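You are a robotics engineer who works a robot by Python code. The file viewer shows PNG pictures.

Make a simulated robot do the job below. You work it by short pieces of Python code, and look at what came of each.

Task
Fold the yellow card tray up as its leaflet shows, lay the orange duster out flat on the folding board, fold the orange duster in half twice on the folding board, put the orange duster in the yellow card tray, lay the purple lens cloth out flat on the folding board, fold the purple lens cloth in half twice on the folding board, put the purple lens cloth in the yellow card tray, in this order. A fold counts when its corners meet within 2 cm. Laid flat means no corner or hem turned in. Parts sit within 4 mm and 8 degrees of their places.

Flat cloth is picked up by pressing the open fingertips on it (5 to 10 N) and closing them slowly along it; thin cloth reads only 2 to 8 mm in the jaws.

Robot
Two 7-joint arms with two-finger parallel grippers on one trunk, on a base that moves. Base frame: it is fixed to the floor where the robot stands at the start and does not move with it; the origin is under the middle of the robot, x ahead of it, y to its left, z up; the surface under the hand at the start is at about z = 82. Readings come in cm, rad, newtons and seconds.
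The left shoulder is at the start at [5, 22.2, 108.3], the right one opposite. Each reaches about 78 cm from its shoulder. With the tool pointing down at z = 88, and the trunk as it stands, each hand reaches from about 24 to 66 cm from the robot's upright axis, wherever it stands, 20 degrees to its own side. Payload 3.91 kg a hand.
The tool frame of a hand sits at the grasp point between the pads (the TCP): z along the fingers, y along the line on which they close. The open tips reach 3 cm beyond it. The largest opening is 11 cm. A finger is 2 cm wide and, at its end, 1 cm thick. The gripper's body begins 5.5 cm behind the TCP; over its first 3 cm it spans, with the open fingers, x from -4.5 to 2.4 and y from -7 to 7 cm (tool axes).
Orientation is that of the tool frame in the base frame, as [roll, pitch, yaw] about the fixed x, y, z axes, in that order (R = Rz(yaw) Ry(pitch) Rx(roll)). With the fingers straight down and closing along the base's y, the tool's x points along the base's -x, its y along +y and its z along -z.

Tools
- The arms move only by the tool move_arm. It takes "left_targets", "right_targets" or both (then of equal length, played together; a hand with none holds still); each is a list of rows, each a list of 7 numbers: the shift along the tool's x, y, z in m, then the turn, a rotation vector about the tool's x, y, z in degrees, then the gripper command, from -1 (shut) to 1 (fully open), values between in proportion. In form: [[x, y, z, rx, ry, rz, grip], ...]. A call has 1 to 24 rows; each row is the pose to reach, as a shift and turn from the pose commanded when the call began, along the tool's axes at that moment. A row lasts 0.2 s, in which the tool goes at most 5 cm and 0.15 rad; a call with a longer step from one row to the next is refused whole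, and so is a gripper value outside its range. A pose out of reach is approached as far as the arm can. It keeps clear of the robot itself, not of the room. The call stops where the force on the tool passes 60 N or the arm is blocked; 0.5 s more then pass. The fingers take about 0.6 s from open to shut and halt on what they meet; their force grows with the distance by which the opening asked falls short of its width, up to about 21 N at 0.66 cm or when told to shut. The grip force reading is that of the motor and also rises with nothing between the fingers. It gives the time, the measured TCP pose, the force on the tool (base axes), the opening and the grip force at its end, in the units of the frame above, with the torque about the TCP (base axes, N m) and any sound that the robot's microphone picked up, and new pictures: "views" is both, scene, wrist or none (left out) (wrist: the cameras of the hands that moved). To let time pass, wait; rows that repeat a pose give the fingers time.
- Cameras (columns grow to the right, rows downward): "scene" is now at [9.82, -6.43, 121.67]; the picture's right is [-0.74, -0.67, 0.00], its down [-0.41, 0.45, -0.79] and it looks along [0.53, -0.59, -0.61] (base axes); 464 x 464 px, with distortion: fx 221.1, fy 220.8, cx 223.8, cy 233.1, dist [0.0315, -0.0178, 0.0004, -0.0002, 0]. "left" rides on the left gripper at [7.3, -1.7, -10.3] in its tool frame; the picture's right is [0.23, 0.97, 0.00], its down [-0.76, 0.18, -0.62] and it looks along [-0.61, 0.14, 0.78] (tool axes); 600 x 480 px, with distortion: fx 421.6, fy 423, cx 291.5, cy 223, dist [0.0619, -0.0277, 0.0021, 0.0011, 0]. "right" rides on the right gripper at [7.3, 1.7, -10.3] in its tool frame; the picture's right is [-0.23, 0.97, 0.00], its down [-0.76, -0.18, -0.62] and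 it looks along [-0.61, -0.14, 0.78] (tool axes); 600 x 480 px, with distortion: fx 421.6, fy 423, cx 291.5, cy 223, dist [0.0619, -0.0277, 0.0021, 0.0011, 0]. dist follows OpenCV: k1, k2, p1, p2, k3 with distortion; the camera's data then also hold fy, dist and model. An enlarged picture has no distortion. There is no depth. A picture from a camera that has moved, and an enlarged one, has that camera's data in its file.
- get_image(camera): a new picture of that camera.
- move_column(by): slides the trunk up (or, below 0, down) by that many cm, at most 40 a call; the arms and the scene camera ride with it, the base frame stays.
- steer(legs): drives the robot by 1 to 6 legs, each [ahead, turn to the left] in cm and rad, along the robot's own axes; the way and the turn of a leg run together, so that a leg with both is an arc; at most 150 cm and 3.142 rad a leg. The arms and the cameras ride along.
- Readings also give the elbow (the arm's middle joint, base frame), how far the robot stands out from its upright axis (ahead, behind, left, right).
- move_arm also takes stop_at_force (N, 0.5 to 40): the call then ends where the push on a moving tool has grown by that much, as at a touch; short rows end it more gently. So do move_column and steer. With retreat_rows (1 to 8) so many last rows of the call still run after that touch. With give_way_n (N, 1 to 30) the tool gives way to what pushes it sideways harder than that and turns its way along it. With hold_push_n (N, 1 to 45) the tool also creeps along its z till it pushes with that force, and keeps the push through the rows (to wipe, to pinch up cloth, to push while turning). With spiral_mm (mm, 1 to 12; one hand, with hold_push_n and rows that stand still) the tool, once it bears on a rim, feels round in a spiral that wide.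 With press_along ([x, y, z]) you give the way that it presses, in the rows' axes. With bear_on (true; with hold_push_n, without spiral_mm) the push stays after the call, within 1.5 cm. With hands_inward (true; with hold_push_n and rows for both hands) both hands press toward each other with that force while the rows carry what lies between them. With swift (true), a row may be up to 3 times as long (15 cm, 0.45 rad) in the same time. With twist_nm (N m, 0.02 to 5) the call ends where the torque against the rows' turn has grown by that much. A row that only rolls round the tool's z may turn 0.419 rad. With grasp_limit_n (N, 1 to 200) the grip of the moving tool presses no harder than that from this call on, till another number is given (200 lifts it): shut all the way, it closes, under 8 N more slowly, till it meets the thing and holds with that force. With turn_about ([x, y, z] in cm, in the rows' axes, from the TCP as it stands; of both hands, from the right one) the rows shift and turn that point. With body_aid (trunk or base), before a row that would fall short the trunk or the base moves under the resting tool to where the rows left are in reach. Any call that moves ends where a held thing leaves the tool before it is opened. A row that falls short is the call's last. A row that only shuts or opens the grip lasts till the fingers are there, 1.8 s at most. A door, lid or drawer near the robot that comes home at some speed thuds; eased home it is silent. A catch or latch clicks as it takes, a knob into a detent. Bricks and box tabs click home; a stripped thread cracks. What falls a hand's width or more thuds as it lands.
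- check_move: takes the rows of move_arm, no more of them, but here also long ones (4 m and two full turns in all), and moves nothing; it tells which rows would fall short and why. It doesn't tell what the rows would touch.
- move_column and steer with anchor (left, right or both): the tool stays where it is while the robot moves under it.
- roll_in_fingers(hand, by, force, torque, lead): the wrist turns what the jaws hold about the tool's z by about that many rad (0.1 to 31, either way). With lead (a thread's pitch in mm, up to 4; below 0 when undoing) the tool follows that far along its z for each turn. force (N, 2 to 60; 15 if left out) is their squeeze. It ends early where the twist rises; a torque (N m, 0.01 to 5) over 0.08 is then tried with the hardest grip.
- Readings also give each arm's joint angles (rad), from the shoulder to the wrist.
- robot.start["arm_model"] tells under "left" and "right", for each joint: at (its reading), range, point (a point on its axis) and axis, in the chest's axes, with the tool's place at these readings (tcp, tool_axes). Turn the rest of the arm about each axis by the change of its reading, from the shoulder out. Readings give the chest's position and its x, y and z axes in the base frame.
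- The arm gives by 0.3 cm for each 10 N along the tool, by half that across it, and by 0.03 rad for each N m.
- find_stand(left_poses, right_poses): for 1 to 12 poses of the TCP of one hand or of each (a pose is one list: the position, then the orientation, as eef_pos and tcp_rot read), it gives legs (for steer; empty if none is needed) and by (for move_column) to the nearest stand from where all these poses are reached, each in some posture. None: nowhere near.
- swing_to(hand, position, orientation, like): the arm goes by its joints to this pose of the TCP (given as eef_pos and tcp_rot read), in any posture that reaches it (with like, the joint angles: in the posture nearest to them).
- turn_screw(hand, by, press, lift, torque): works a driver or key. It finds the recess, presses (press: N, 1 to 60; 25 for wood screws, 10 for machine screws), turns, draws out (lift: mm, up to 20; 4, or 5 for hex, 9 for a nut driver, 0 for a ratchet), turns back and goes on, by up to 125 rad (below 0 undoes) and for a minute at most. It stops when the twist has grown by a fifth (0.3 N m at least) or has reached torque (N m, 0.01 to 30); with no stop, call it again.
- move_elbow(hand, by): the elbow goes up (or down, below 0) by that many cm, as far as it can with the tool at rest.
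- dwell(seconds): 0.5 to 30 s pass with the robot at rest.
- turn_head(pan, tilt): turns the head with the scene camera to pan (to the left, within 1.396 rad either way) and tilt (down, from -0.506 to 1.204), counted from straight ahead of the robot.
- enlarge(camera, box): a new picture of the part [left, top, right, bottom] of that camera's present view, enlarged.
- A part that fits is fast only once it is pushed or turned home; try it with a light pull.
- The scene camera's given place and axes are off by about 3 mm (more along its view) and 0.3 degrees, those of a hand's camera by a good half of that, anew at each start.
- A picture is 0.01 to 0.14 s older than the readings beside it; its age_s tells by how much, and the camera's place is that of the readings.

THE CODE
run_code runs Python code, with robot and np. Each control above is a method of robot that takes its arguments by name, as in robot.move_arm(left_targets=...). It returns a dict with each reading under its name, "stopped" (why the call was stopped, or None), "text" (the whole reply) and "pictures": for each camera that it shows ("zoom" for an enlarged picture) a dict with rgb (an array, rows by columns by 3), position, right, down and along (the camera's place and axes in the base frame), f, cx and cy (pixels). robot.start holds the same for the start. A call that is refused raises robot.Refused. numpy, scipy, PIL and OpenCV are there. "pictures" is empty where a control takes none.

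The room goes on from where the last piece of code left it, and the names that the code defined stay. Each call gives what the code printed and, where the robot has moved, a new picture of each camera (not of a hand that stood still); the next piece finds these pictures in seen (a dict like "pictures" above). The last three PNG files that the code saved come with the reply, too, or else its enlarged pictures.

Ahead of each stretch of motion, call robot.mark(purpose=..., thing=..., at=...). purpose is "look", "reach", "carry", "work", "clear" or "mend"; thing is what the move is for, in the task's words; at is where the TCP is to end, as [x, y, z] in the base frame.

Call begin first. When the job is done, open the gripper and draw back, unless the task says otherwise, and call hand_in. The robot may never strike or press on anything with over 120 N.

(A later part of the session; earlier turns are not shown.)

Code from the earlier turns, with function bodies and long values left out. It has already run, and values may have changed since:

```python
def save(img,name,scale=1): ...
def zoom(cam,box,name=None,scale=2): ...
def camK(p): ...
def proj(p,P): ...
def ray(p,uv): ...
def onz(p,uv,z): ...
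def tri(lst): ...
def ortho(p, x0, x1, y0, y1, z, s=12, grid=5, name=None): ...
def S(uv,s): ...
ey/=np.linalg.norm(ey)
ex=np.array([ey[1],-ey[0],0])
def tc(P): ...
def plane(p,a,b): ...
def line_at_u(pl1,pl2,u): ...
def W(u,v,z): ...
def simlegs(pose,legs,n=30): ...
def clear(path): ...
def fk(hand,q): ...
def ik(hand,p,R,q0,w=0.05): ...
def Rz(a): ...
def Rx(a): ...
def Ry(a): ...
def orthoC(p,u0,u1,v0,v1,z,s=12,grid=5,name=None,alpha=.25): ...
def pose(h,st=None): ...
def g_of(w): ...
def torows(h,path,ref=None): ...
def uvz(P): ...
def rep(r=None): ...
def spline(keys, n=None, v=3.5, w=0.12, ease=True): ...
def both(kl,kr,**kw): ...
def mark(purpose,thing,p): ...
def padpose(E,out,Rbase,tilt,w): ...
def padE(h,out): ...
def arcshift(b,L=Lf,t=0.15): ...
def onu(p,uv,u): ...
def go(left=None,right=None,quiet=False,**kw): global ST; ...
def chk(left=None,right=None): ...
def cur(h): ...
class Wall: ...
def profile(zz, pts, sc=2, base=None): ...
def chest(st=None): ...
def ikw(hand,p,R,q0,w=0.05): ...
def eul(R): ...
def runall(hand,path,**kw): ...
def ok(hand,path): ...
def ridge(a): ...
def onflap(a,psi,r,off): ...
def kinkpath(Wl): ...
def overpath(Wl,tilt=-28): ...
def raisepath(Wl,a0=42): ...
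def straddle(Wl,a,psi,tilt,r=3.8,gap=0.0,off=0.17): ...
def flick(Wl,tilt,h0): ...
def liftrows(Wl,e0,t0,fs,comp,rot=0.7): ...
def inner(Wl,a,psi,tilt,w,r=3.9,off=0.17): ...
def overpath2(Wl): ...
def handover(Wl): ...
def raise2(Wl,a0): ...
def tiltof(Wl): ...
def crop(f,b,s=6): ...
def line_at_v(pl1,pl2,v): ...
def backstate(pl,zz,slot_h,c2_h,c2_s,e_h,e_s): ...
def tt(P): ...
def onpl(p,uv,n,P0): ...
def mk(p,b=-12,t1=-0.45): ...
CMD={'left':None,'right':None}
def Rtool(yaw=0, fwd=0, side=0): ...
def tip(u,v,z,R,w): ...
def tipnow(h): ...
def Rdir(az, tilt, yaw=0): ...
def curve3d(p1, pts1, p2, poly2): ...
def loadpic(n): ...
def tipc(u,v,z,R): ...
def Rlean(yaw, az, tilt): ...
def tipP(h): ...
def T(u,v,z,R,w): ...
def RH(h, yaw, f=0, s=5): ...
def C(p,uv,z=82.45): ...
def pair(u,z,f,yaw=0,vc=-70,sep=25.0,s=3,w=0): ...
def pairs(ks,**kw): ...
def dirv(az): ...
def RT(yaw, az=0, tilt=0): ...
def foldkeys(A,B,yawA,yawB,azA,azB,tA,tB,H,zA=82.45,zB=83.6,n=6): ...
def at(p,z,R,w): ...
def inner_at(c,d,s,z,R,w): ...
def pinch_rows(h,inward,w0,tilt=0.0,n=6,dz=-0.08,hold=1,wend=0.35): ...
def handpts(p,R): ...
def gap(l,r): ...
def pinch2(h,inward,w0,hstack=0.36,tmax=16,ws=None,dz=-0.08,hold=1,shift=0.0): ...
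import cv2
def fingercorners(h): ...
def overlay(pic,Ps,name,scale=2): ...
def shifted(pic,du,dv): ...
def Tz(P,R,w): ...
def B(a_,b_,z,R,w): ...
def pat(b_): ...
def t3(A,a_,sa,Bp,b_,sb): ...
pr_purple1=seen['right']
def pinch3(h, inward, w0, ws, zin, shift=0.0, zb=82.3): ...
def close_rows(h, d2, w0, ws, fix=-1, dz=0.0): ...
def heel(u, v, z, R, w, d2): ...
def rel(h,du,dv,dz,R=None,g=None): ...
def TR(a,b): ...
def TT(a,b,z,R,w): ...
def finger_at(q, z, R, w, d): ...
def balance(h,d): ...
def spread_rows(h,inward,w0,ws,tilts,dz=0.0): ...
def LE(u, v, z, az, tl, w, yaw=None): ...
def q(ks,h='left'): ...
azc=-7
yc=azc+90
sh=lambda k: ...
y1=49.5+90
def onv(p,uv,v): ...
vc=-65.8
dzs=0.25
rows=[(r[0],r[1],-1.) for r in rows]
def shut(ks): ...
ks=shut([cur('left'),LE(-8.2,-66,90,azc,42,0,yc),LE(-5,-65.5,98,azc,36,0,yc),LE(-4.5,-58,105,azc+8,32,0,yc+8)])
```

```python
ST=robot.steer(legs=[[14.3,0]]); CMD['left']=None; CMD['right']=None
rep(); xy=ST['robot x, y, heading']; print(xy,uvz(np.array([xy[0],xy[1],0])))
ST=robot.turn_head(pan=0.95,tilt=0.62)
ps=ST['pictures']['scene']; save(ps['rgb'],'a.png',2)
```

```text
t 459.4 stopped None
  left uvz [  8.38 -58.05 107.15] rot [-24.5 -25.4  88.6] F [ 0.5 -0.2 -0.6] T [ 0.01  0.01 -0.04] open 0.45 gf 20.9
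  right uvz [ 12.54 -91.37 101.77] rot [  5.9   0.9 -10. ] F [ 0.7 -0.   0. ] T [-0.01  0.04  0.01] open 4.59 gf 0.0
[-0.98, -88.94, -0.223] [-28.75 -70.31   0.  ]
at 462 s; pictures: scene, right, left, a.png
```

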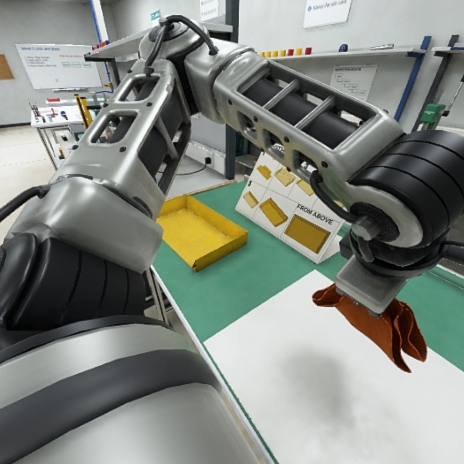

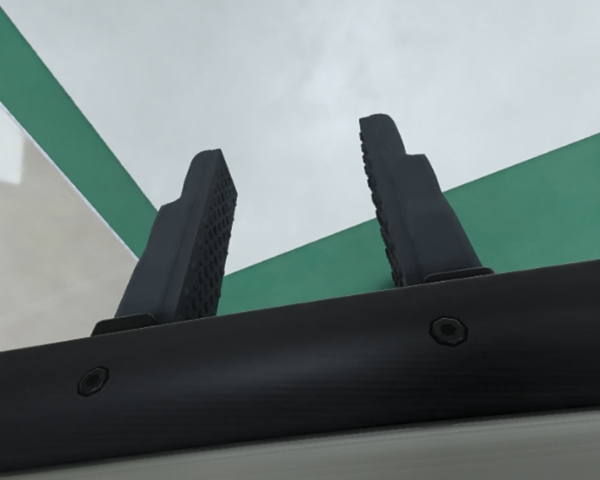

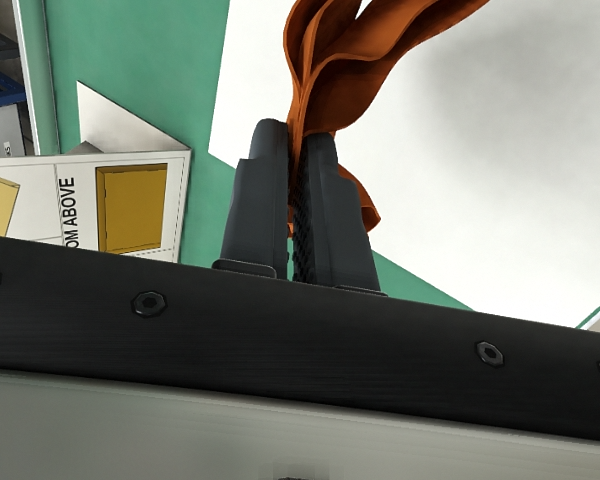

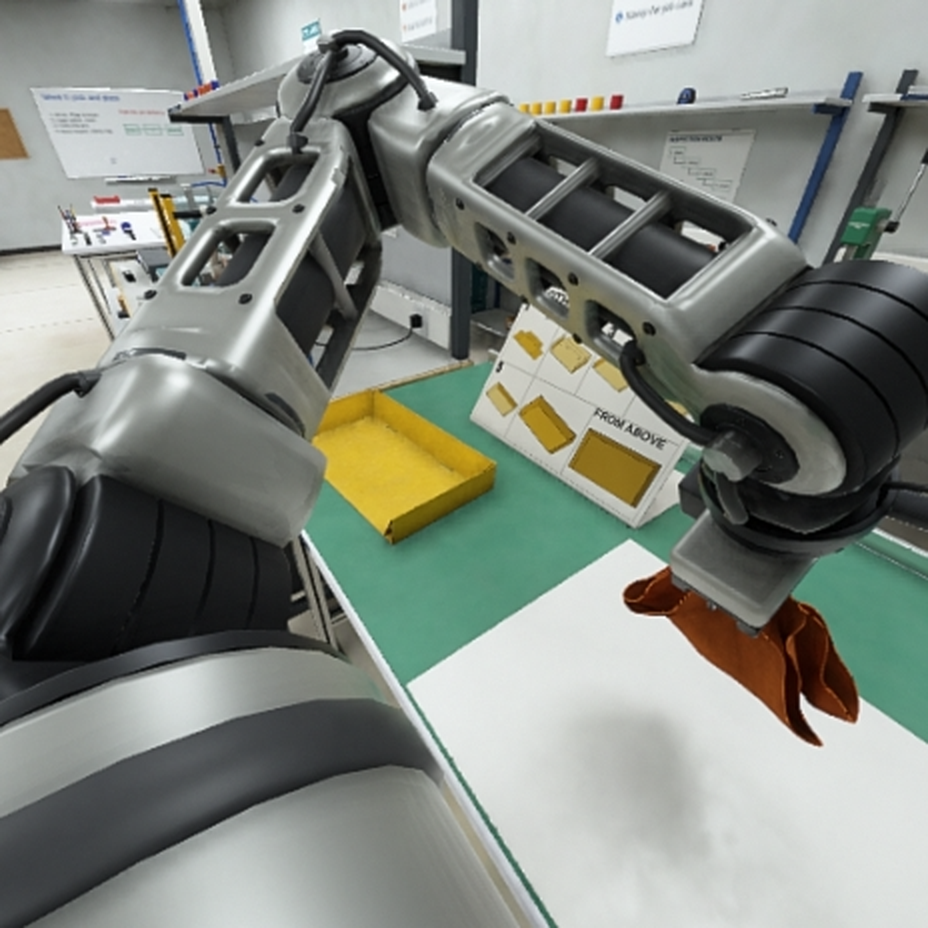

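```python
pts=[W(*TR(a,b),z) for a,b,z in [(0,-19,82.2),(0,-19,87.2),(21,-19,87.2),(21,-19,82.2),(21,19,87.2),(18.5,16.4,82.25),(18.5,-16.4,82.25)]]
zt=zoom('scene',[145,180,265,300],None)
im=np.ascontiguousarray(zt['rgb']).astype(np.uint8).copy()
for x in proj(zt,np.array(pts)): cv2.circle(im,(int(x[0]),int(x[1])),3,(255,0,0),1)
save(im,'a.png',2)
y1=139.5
kc=shut([cur('left'),T(9,-36,107,RT(yc+28,azc+28,33),0),T(9,-10,107,RT(y1-10,40,39),0),TT(13.5,11.5,106,RT(y1,49.5,45),0),TT(14.4,12.5,102,RT(y1,49.5,46),0)])
def lay(d,h,tl): return TT(14.5-d*0.7071,12.6-d*0.7071,82.25+h,RT(y1,49.5,tl),0)
kd=shut([lay(0,17.3,46),lay(1.5,15.9,46),lay(5,14,45),lay(8,12,45),lay(12.3,8,44),lay(15,4,43),lay(15.8,1.3,42)])
print(q(kc[1:]+kd))
```

```text
OK
at 463 s; pictures: scene, a.png
```

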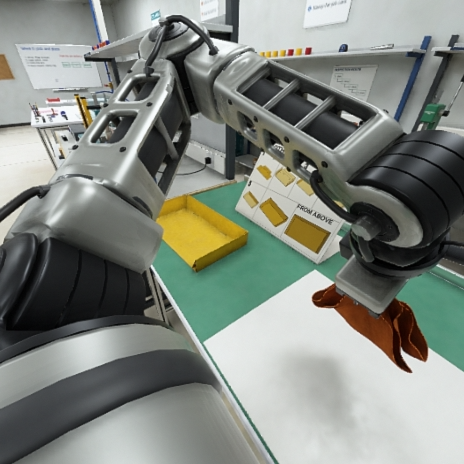

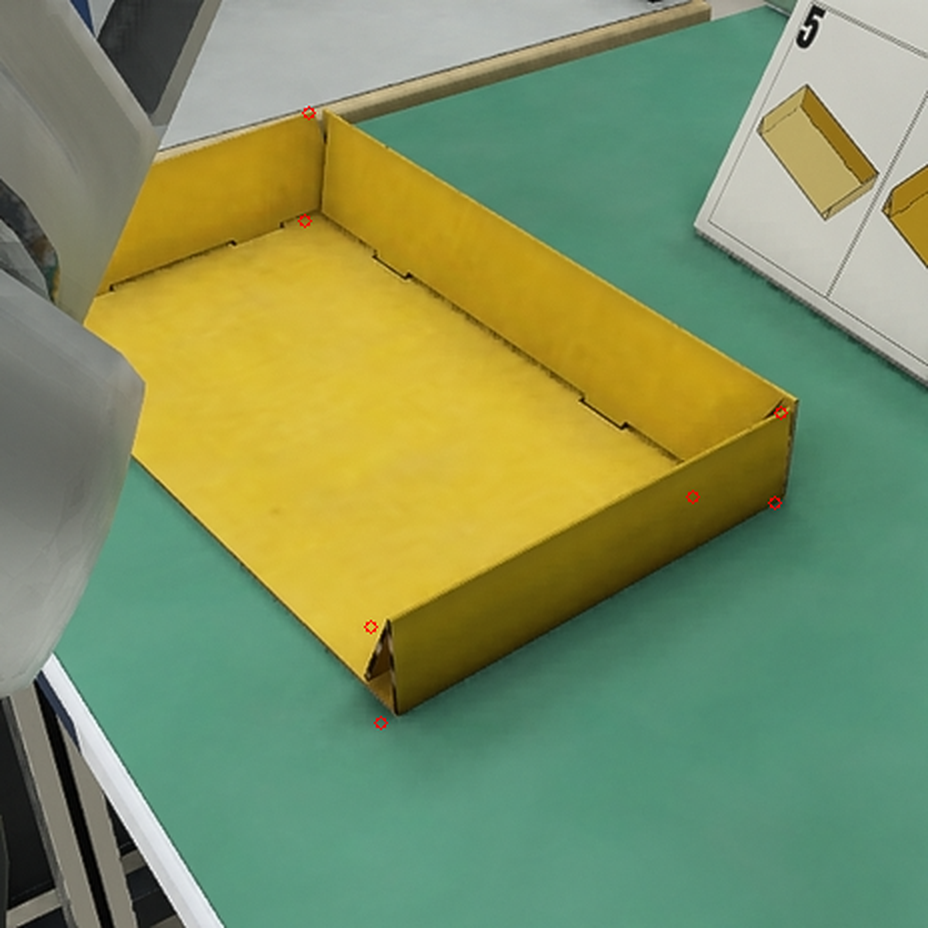

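```python
rows=spline(kc,v=4.2); print(len(rows))
mark('carry','orange duster',kd[-1][0])
go(rows,None)
print(tipnow('left'),uvz(np.array(ST['left_elbow'])))
zs=zoom('scene',[120,120,280,280],'a.png',2)
```

```text
22
t 468.6 stopped None
  left uvz [ 10.4   10.95 104.04] rot [-20.4 -55.2 130.3] F [ 0.4 -0.6  0.5] T [ 0.01  0.03 -0.03] open 0.45 gf 21.0
  right uvz [ 12.58 -91.37 101.79] rot [ 5.8  0.9 -9.8] F [-0.2 -0.  -0.1] T [-0.   -0.04 -0.02] open 4.59 gf 0.1
   ["left joints allow a turn about the tool's z of: [1.745, -4.189]"]
[ 11.8   12.59 101.95] [-20.45 -18.16 116.89]
at 469 s; pictures: scene, left, a.png
```

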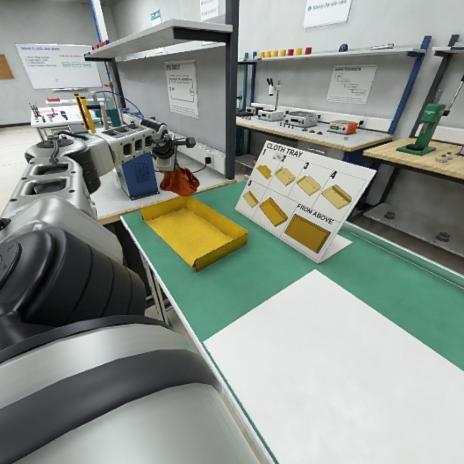

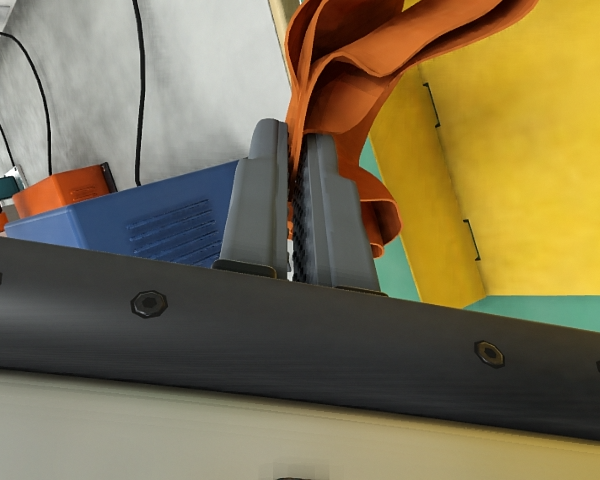

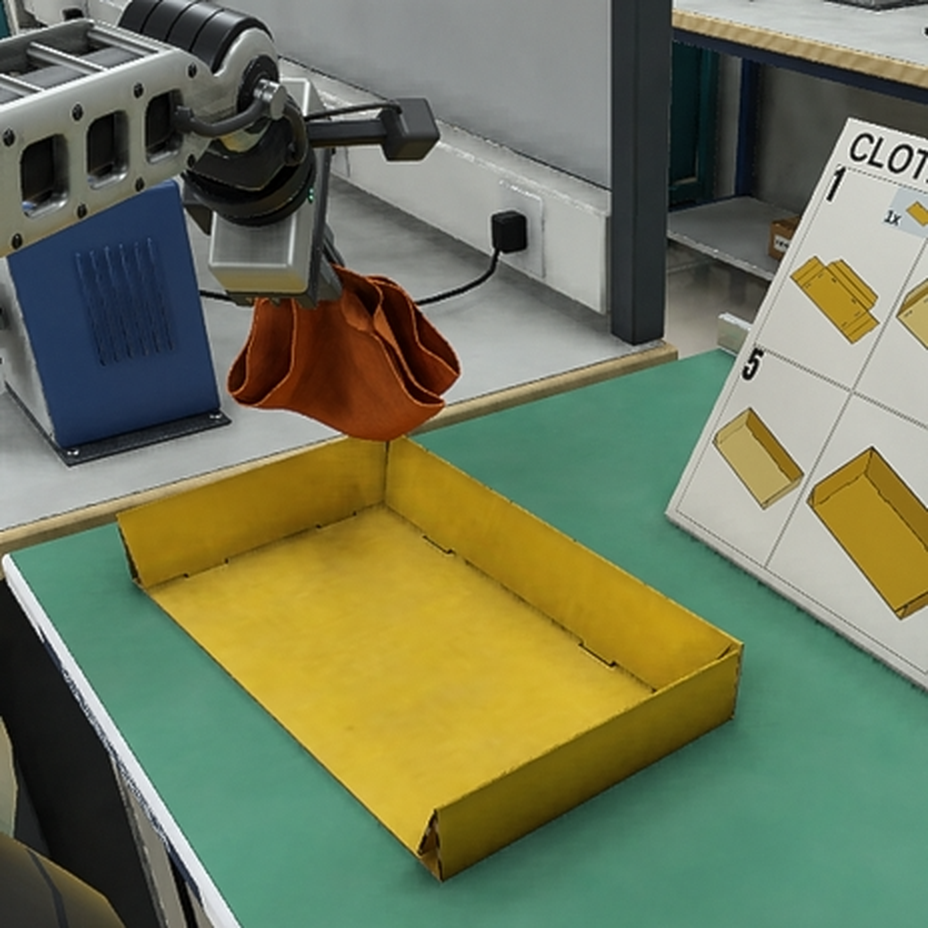

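```python
def toTR(x):
    t=np.radians(4.5); d=np.array(x[:2])-np.array([-1.4,-1.1]); return np.array([d[0]*np.cos(t)+d[1]*np.sin(t),-d[0]*np.sin(t)+d[1]*np.cos(t),x[2]]).round(1)
tp=tipnow('left'); print(toTR(tp), proj(zs,W(*tp)[None])*2)
for z in (85,86.5,88,89.5,91):
    x=C(zs,(385/2,440/2),z); print(toTR(x),round(np.linalg.norm(x-tp),1))
print('floor corner',toTR(C(zs,(384/2,505/2),82.25)),'near left',toTR(C(zs,(143/2,588/2),82.25)),'near right',toTR(C(zs,(441/2,880/2),82.0)))
pl=seen['left']
print('spine end',[ (toTR(a[0]),a[1]) for a in [t3(pl,(400,235),1,zs,(232,395),2)]])
print('left cam floor: near-left',toTR(C(pl,(486,296),82.25)), 'slots',toTR(C(pl,(480,262),82.25)),toTR(C(pl,(428,83),82.25)))
zs3=zoom('scene',[155,155,205,205],'a.png',2)
```

```text
[ 14.2  12.6 102. ] [[313.20698151 279.52319255]]
[22.9 21.  85. ] 20.8
[21.3 18.2 86.5] 17.9
[19.8 15.5 88. ] 15.3
[18.3 12.8 89.5] 13.1
[16.7 10.1 91. ] 11.5
floor corner [19.7 16.5 82.2] near left [ 0.7 17.2 82.2] near right [  0.8 -18.7  82. ]
spine end [(array([ 8.7, 14.6, 94.9]), 0.33)]
left cam floor: near-left [ 0.  17.6 82.2] slots [ 2.8 17.2 82.2] [16.7 17.3 82.2]
at 469 s; pictures: a.png
```

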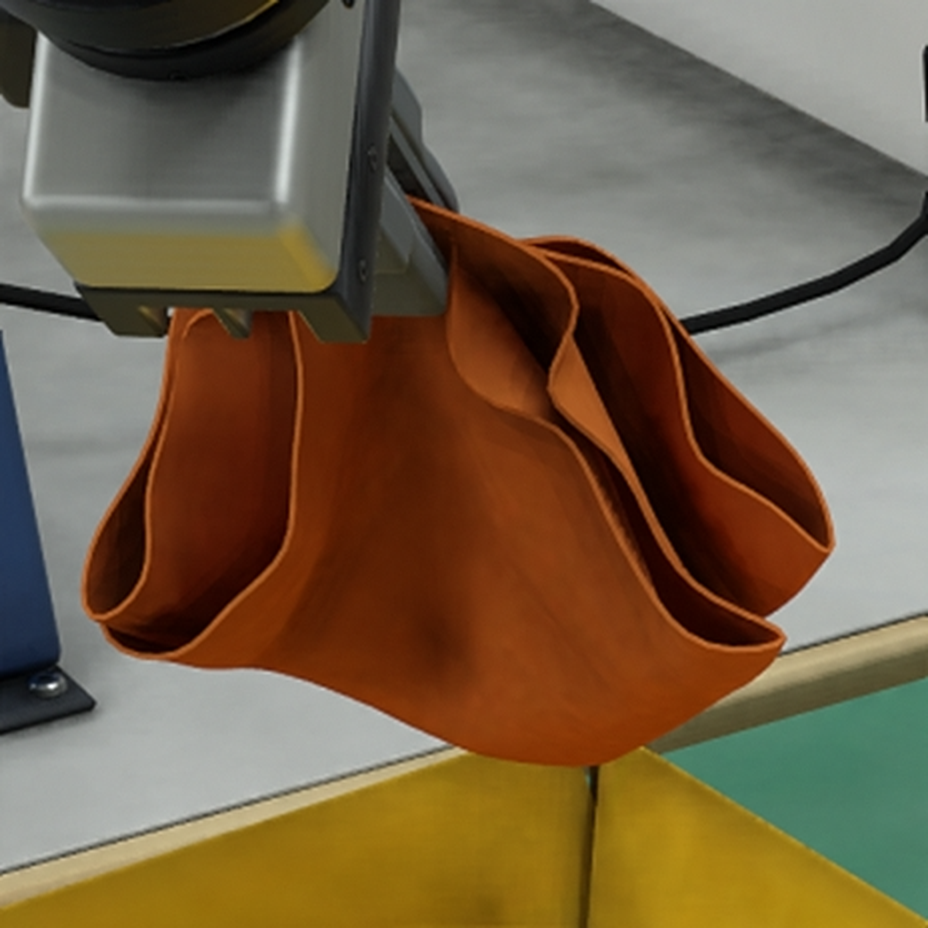

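```python
def TL(a,b,z,tl): return TT(a,b,z,RT(y1,49.5,tl),0)
kd=shut([cur('left'),TL(12.6,11.2,98.5,45),TL(11.4,10.2,95.2,45),TL(8.4,7.2,91.8,44),TL(6.2,5.0,88.8,43)])
print(q(kd[1:]))
go(spline(kd,v=2.0),None)
print(toTR(tipnow('left')))
zs=zoom('scene',[130,165,230,265],'a.png',2)
```

```text
OK
t 472.2 stopped None
  left uvz [ 2.9   2.78 90.89] rot [-19.3 -51.6 131.5] F [ 0.1  1.2 -0.7] T [ 0.01  0.   -0.04] open 0.45 gf 21.3
  right uvz [ 12.57 -91.36 101.81] rot [ 5.8  0.9 -9.8] F [-0.1 -0.1 -0.5] T [-0.01 -0.   -0.01] open 4.59 gf 0.0
   ["left joints allow a turn about the tool's z of: [2.443, -4.363]"]
[ 6.   5.  88.7]
at 472 s; pictures: scene, left, a.png
```

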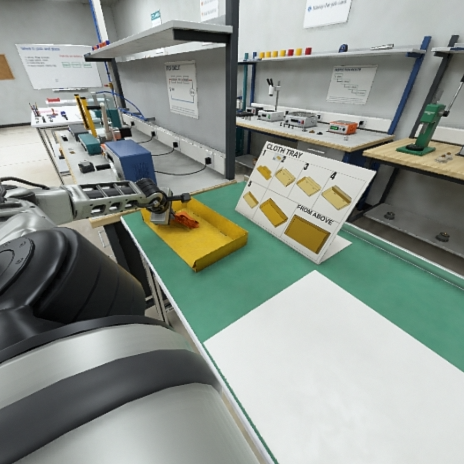

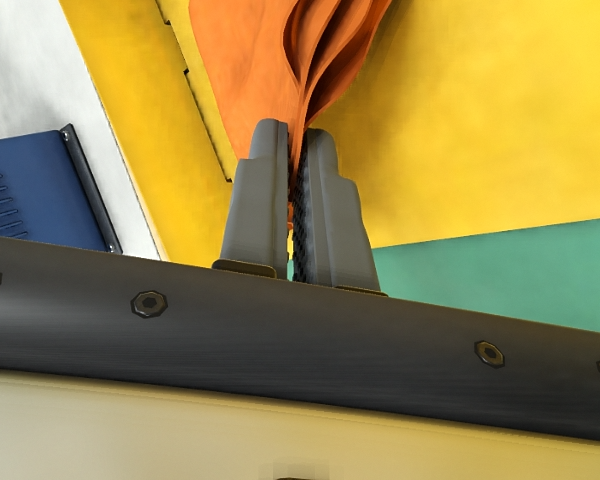

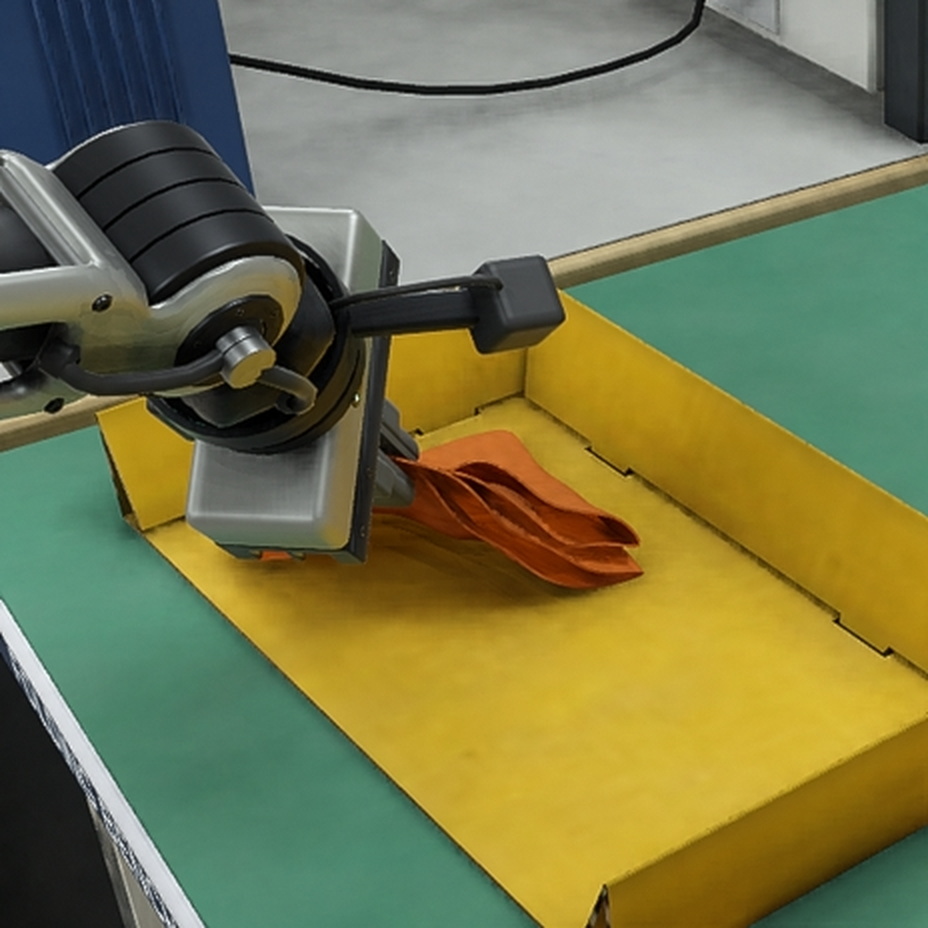

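```python
print('apex',toTR(C(zs,(505/2,432/2),82.8)),'ends',toTR(C(zs,(642/2,575/2),83.0)))
def LT(a,b,z,tl,w):
    x=TR(a,b); return LE(x[0],x[1],z,49.5,tl,w,y1)
kd=shut([cur('left'),TL(4.6,3.4,85.8,43),TL(4.0,2.8,83.55,43)])
go(spline(kd,v=1.4),None)
print(toTR(tipnow('left')))
zs=zoom('scene',[130,165,230,265],'a.png',2)
```

```text
apex [16.8 13.4 82.8] ends [14.7 -0.5 83. ]
t 474.1 stopped None
  left uvz [ 0.94  0.43 85.8 ] rot [-19.6 -52.  131.4] F [-0.1  1.6  3. ] T [ 0.15 -0.08 -0.01] open 0.49 gf 21.1
  right uvz [ 12.57 -91.39 101.78] rot [ 5.9  0.9 -9.8] F [ 0.5  1.  -0.2] T [ 0.04  0.03 -0.02] open 4.59 gf 0.0
   ["left joints allow a turn about the tool's z of: [3.491, -4.363]"]
[ 3.9  2.8 83.6]
at 474 s; pictures: scene, left, a.png
```

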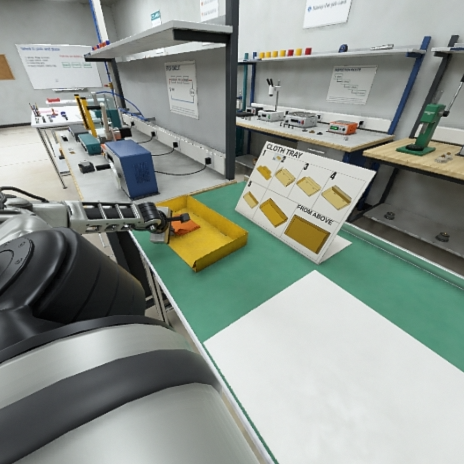

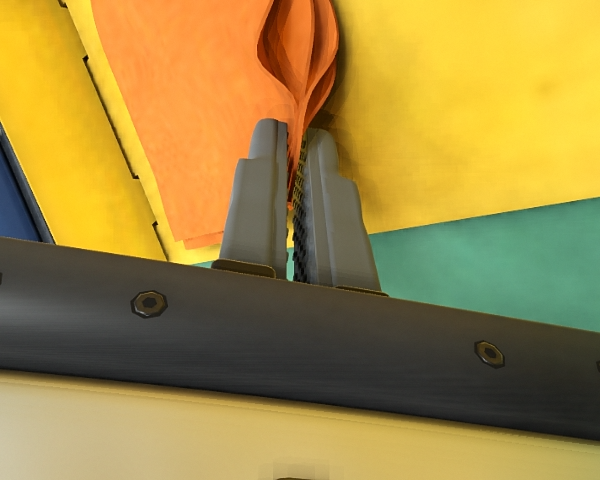

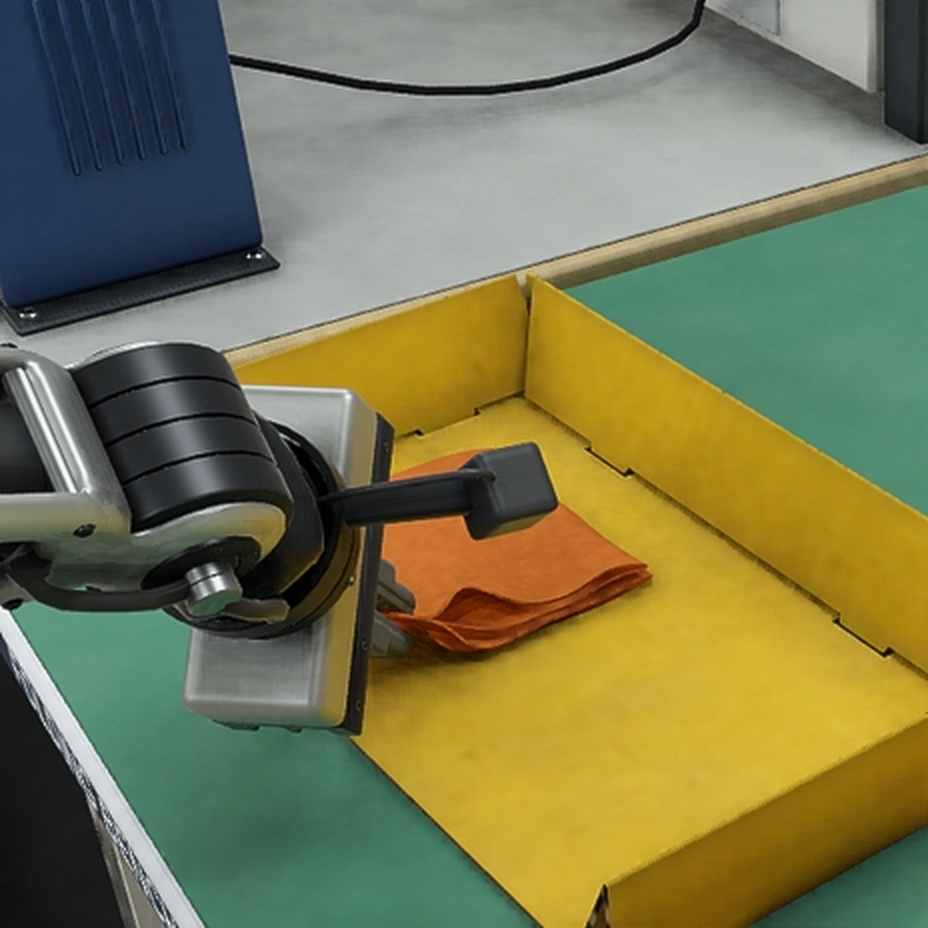

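```python
e=np.array([4.0,2.8])-0.2*0.73*np.array([.707,.707]); ze_=83.55-0.2*0.68
def LB(back,z,tl,w): return LT(e[0]-back*.707,e[1]-back*.707,z,tl,w)
ks=[LB(0,ze_,43,1.2),LB(0.1,ze_-0.1,43,2.4)]
k2=[ks[-1],LB(1.2,ze_-0.15,42,3.6),LB(3.3,ze_,40,4.5),LB(4.5,86,34,4.5),TT(0.5,-0.5,94,RT(y1,49.5,20),4.5)]
rows=ks+spline(k2,v=1.6); print(len(rows),q(rows[::2]))
mark('clear','orange duster',k2[-1][0])
go(rows,None)
zs=zoom('scene',[140,180,220,260],'a.png',2)
```

```text
13 OK
t 477.2 stopped None
  left uvz [-1.69 -2.45 96.66] rot [ -8.9 -24.3 137.6] F [1.  1.1 0. ] T [0.01 0.02 0.04] open 4.45 gf 0.0
  right uvz [ 12.57 -91.37 101.78] rot [ 5.8  0.9 -9.8] F [-0.5 -0.   0. ] T [ 0.02 -0.01  0.01] open 4.59 gf 0.0
   ["left joints allow a turn about the tool's z of: [1.92, -4.014]"]
at 477 s; pictures: scene, left, a.png
```

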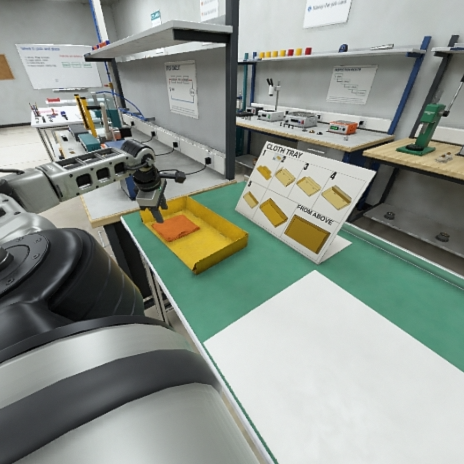

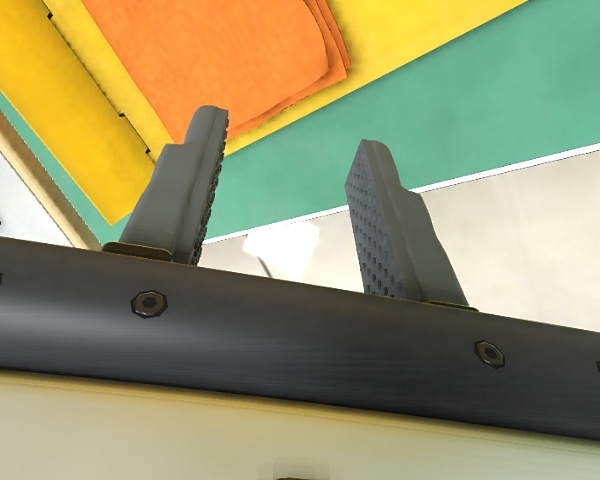

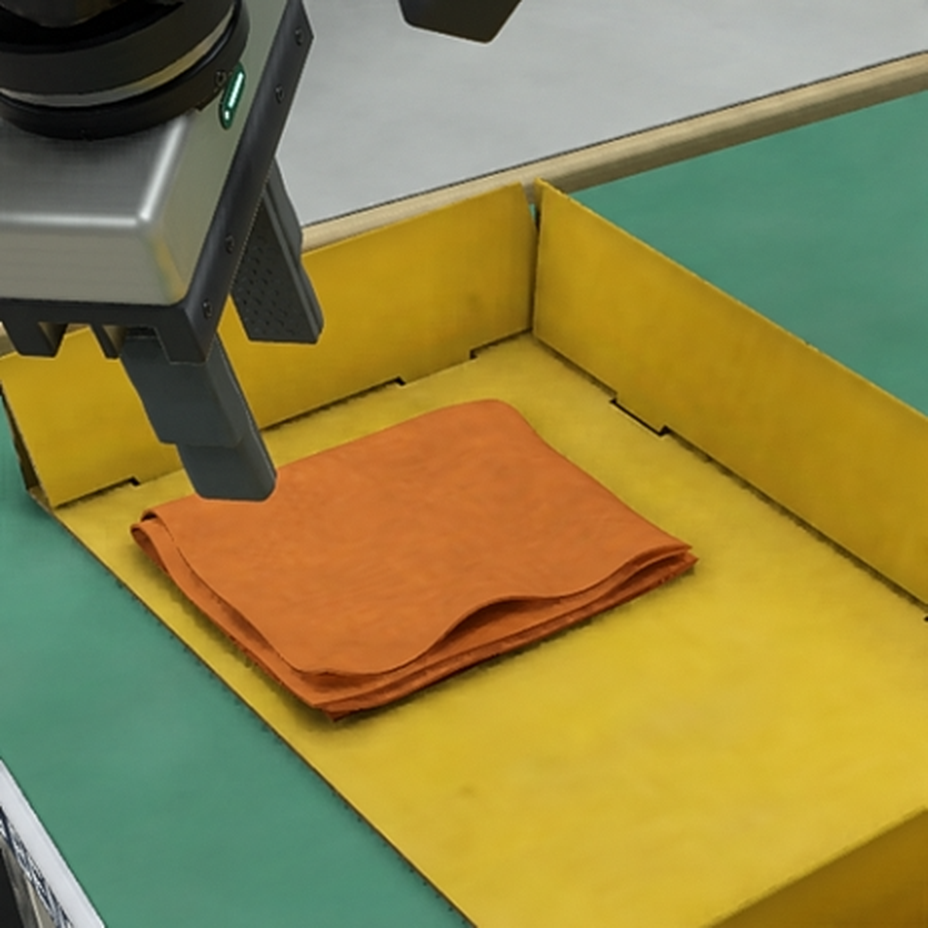

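```python
zl=zoom('left',[290,30,380,102],'a.png',2)
zs=zoom('scene',[157,228,177,248],'b.png',2)
```

```text
at 477 s; pictures: a.png, b.png
```

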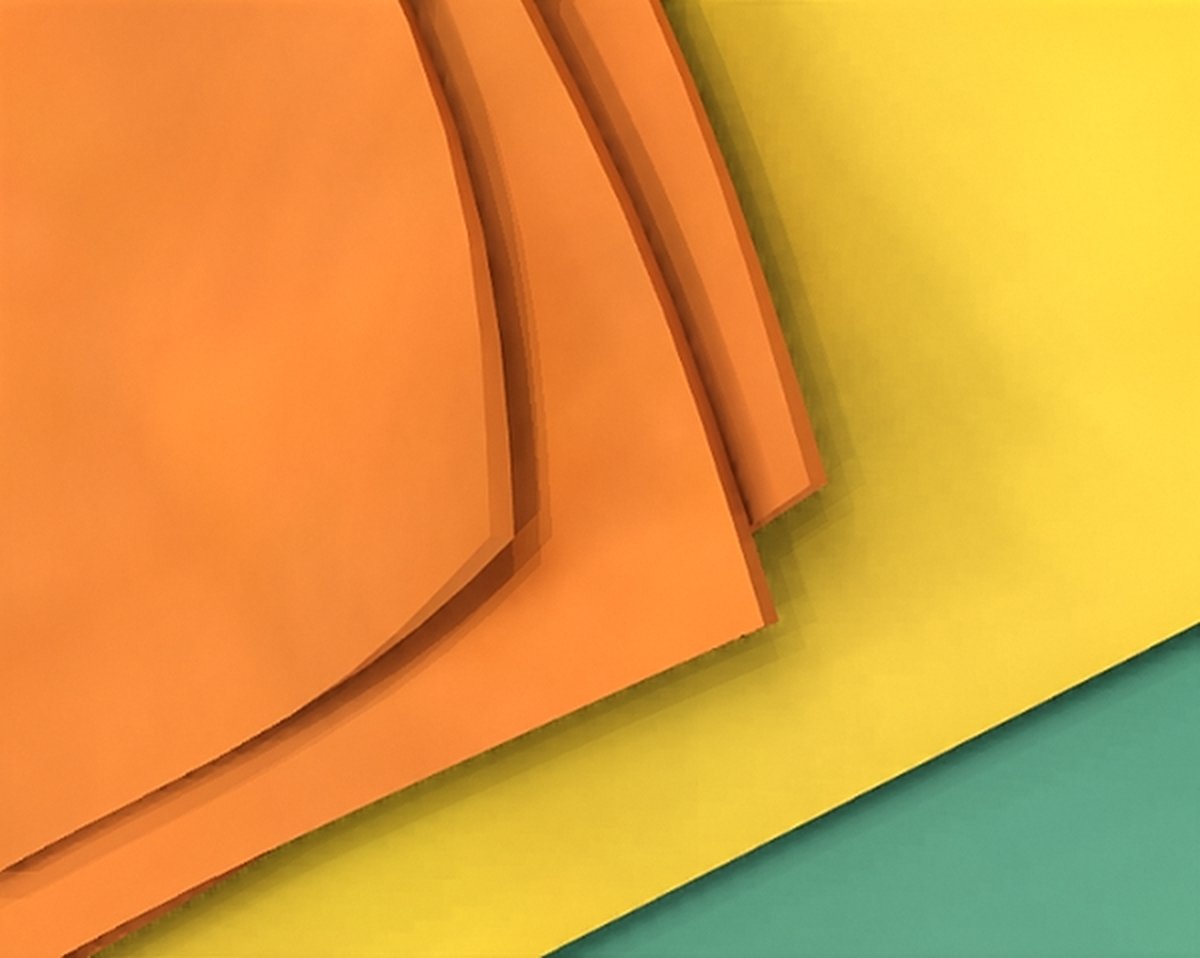

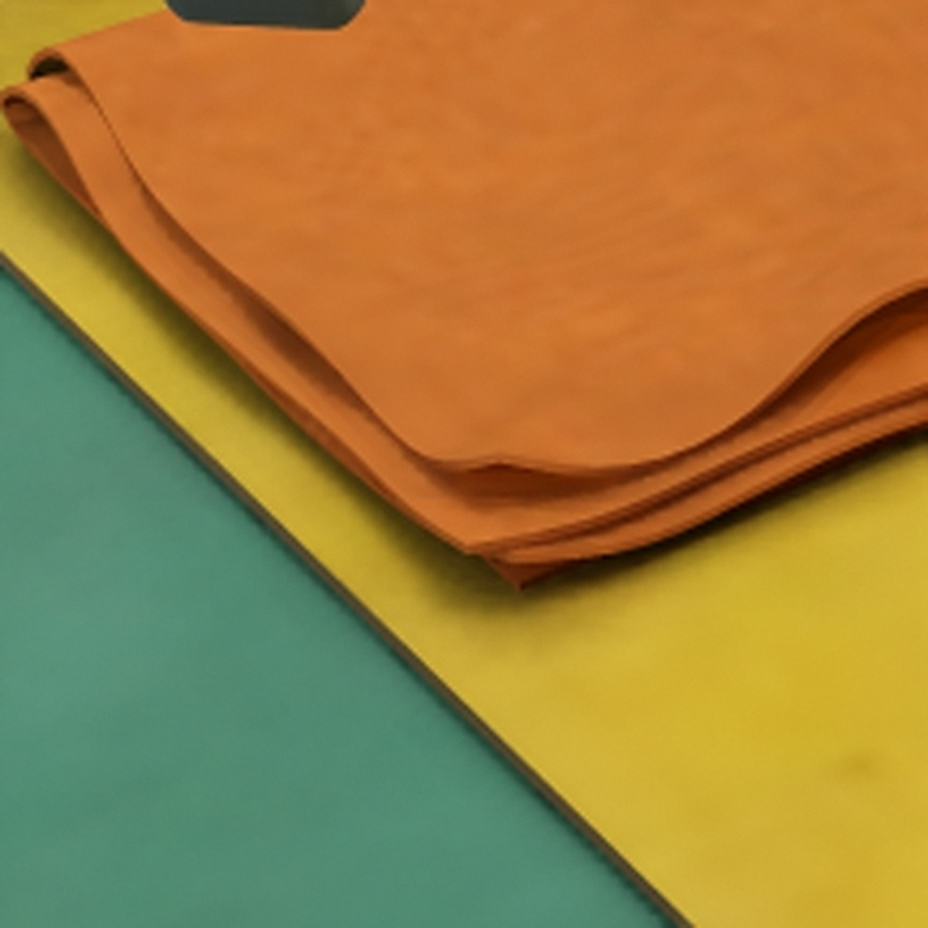

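```python
zq=dict(zs); zq['position']=np.array(zs['position'])-0.75*ex+0.1*ey
c=[t3(zl,(503,538),2,zq,(498,460),2),t3(zl,(770,622),2,zq,(468,550),2),t3(zl,(818,485),2,zq,(508,563),2)]
for x in c: print(toTR(x[0]),x[1])
for z in (82.45,82.7): print('L4',toTR(C(zq,(522/2,588/2),z)))
print(np.round([[np.linalg.norm(a[0]-b[0]) for a in c] for b in c],1))
```

```text
[ 1.3  0.6 83.4] 0.03
[ 0.4 -0.1 82.8] 0.04
[ 0.8 -0.4 82.7] 0.0
L4 [ 0.8 -0.7 82.4]
L4 [ 0.7 -1.  82.7]
[[0.  1.2 1.4]
 [1.2 0.  0.5]
 [1.4 0.5 0. ]]
at 477 s; pictures: none, as the robot has not moved
```

```python
ks=[cur('left'),T(3,-22,101,RT(115,40,14),4.5),T(14,-52,100,RT(75,0,12),4.6)]
rows=spline(ks,v=4.5); print(len(rows),q(rows[::2]))
mark('clear','orange duster',ks[-1][0])
go(rows,None,quiet=True)
mark('look','purple lens cloth',ks[-1][0])
ST=robot.turn_head(pan=0.0,tilt=0.75)
ps=ST['pictures']['scene']
c=proj(ps,W(43,-88,83)[None])[0]; print(c)
zp=zoom('scene',[int(c[0]-40),int(c[1]-40),int(c[0]+40),int(c[1]+40)],'a.png',2)
save(pr_purple1['rgb'],'b.png',2); print(uvz(pr_purple1['position']))
```

```text
16 OK
[278.10158227 212.18351259]
[  6.31 -90.15 110.48]
at 482 s; pictures: scene, left, a.png, b.png
```

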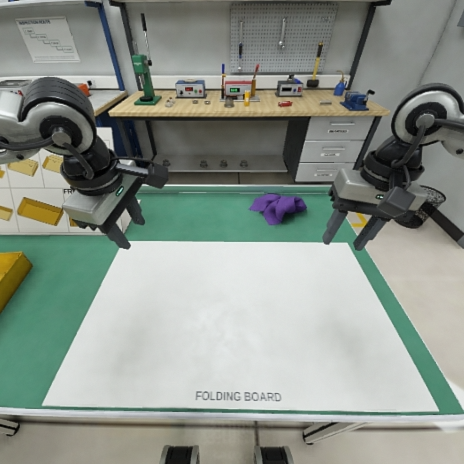

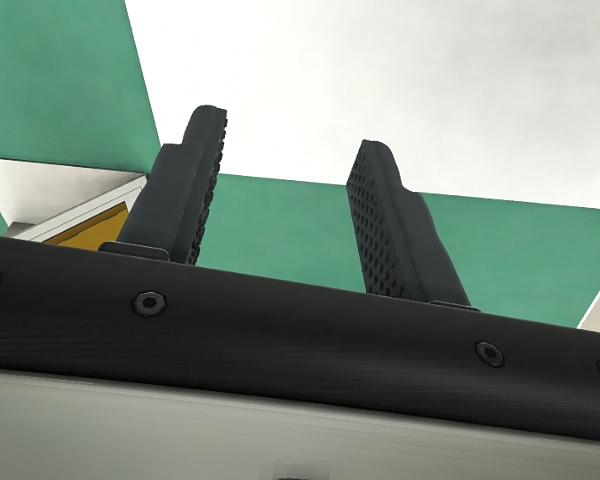

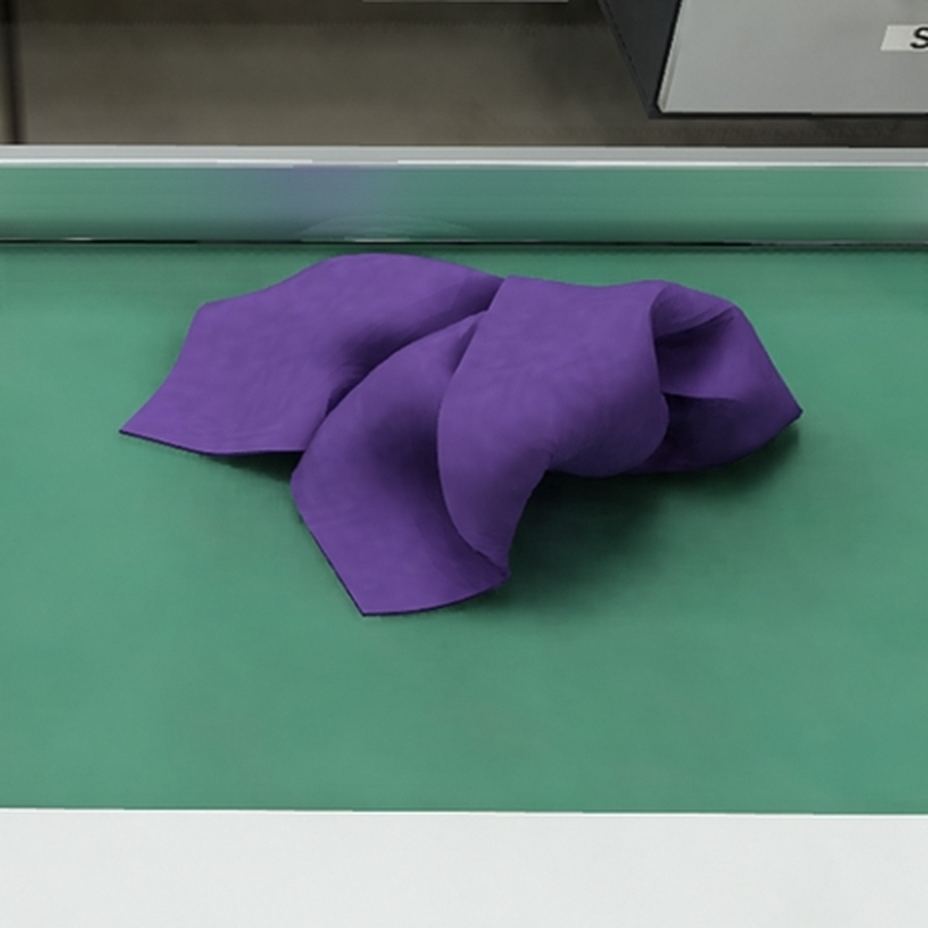

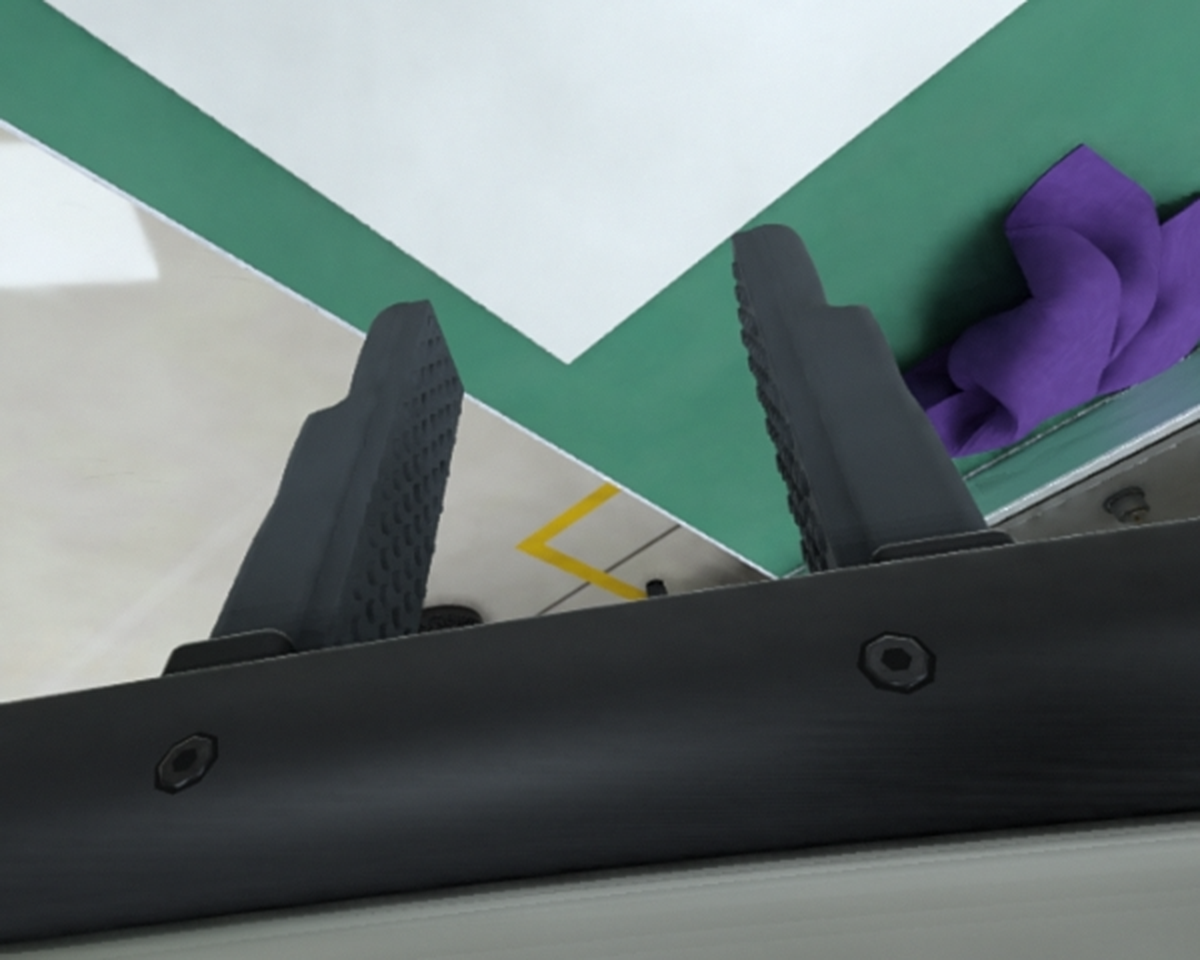

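```python
zp2=shifted(zp,0,0.42)
for n,qq in [('A',(120,432)),('A near hem',(230,455)),('A near hem2',(300,450)),('A far hem',(205,305)),('B',(363,613)),('B left hem',(295,490)),('B near hem',(440,606)),('B near hem2',(510,578)),('C',(802,412))]:
    print(n,[C(zp2,(qq[0]/2,qq[1]/2),z).round(1).tolist() for z in (82.1,83,84)])
print('B',t3(zp2,(363,613),2,pr_purple1,(1083,144),2),t3(zp2,(510,578),2,pr_purple1,(1005,227),2),t3(zp2,(295,490),2,pr_purple1,(1157,205),2))
ks=[cur('right'),T(22,-89,97,RT(-80,20,12),4.6),T(35.5,-85,90.5,RT(-150,20,24),4.6)]
rows=spline(ks,v=4.5,w=0.14); print(len(rows),q(rows[1::2]+[rows[-1],T(38.6,-85,82.6,RT(-150,25,25),4.6)],'right'))
```

```text
A [[45.8, -77.8, 82.1], [44.6, -77.6, 83.0], [43.2, -77.4, 84.0]]
A near hem [[44.6, -81.0, 82.1], [43.5, -80.7, 83.0], [42.2, -80.5, 84.0]]
A near hem2 [[44.9, -83.1, 82.1], [43.7, -82.8, 83.0], [42.4, -82.5, 84.0]]
A far hem [[52.6, -81.0, 82.1], [51.2, -80.8, 83.0], [49.7, -80.5, 84.0]]
B [[37.4, -83.9, 82.1], [36.4, -83.6, 83.0], [35.2, -83.3, 84.0]]
B left hem [[43.0, -82.7, 82.1], [41.8, -82.4, 83.0], [40.5, -82.1, 84.0]]
B near hem [[37.8, -86.1, 82.1], [36.7, -85.7, 83.0], [35.5, -85.4, 84.0]]
B near hem2 [[39.0, -88.2, 82.1], [37.9, -87.9, 83.0], [36.7, -87.5, 84.0]]
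C [[46.9, -98.6, 82.1], [45.6, -98.0, 83.0], [44.3, -97.4, 84.0]]
B (array([ 36.69, -83.62,  83.01]), 0.2) (array([ 36.88, -87.48,  84.12]), 0.21) (array([ 41.52, -82.33,  83.68]), 0.35)
23 OK
at 482 s; pictures: scene
```

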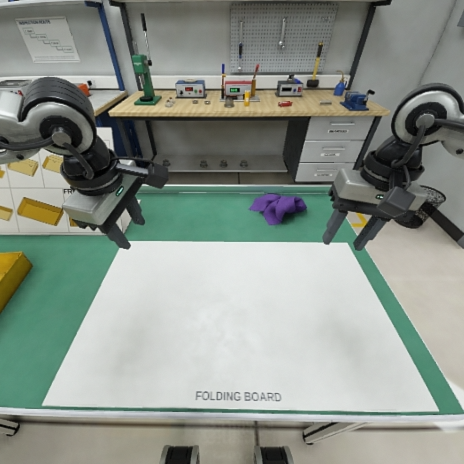

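```python
mark('reach','purple lens cloth',T(38.6,-85,82.6,RT(-150,25,25),4.6)[0])
go(None,rows)
pr=ST['pictures']['right'] if 'right' in ST['pictures'] else robot.get_image(camera='right')['pictures']['right']
save(pr['rgb'],'a.png',2); print(uvz(pr['position']))
```

```text
t 487.5 stopped None
  left uvz [ 13.23 -52.01 102.96] rot [ -7.9 -10.3  74.8] F [ 1.2 -0.2  0.3] T [0.   0.03 0.02] open 4.54 gf 0.2
  right uvz [ 34.33 -85.37  93.35] rot [  32.     2.8 -147.5] F [-0.4 -0.4  1. ] T [-0.    0.02  0.01] open 4.59 gf 0.1
   ["right joints allow a turn about the tool's z of: [2.967, -3.142]"]
[ 36.99 -84.94 105.82]
at 488 s; pictures: scene, right, a.png
```

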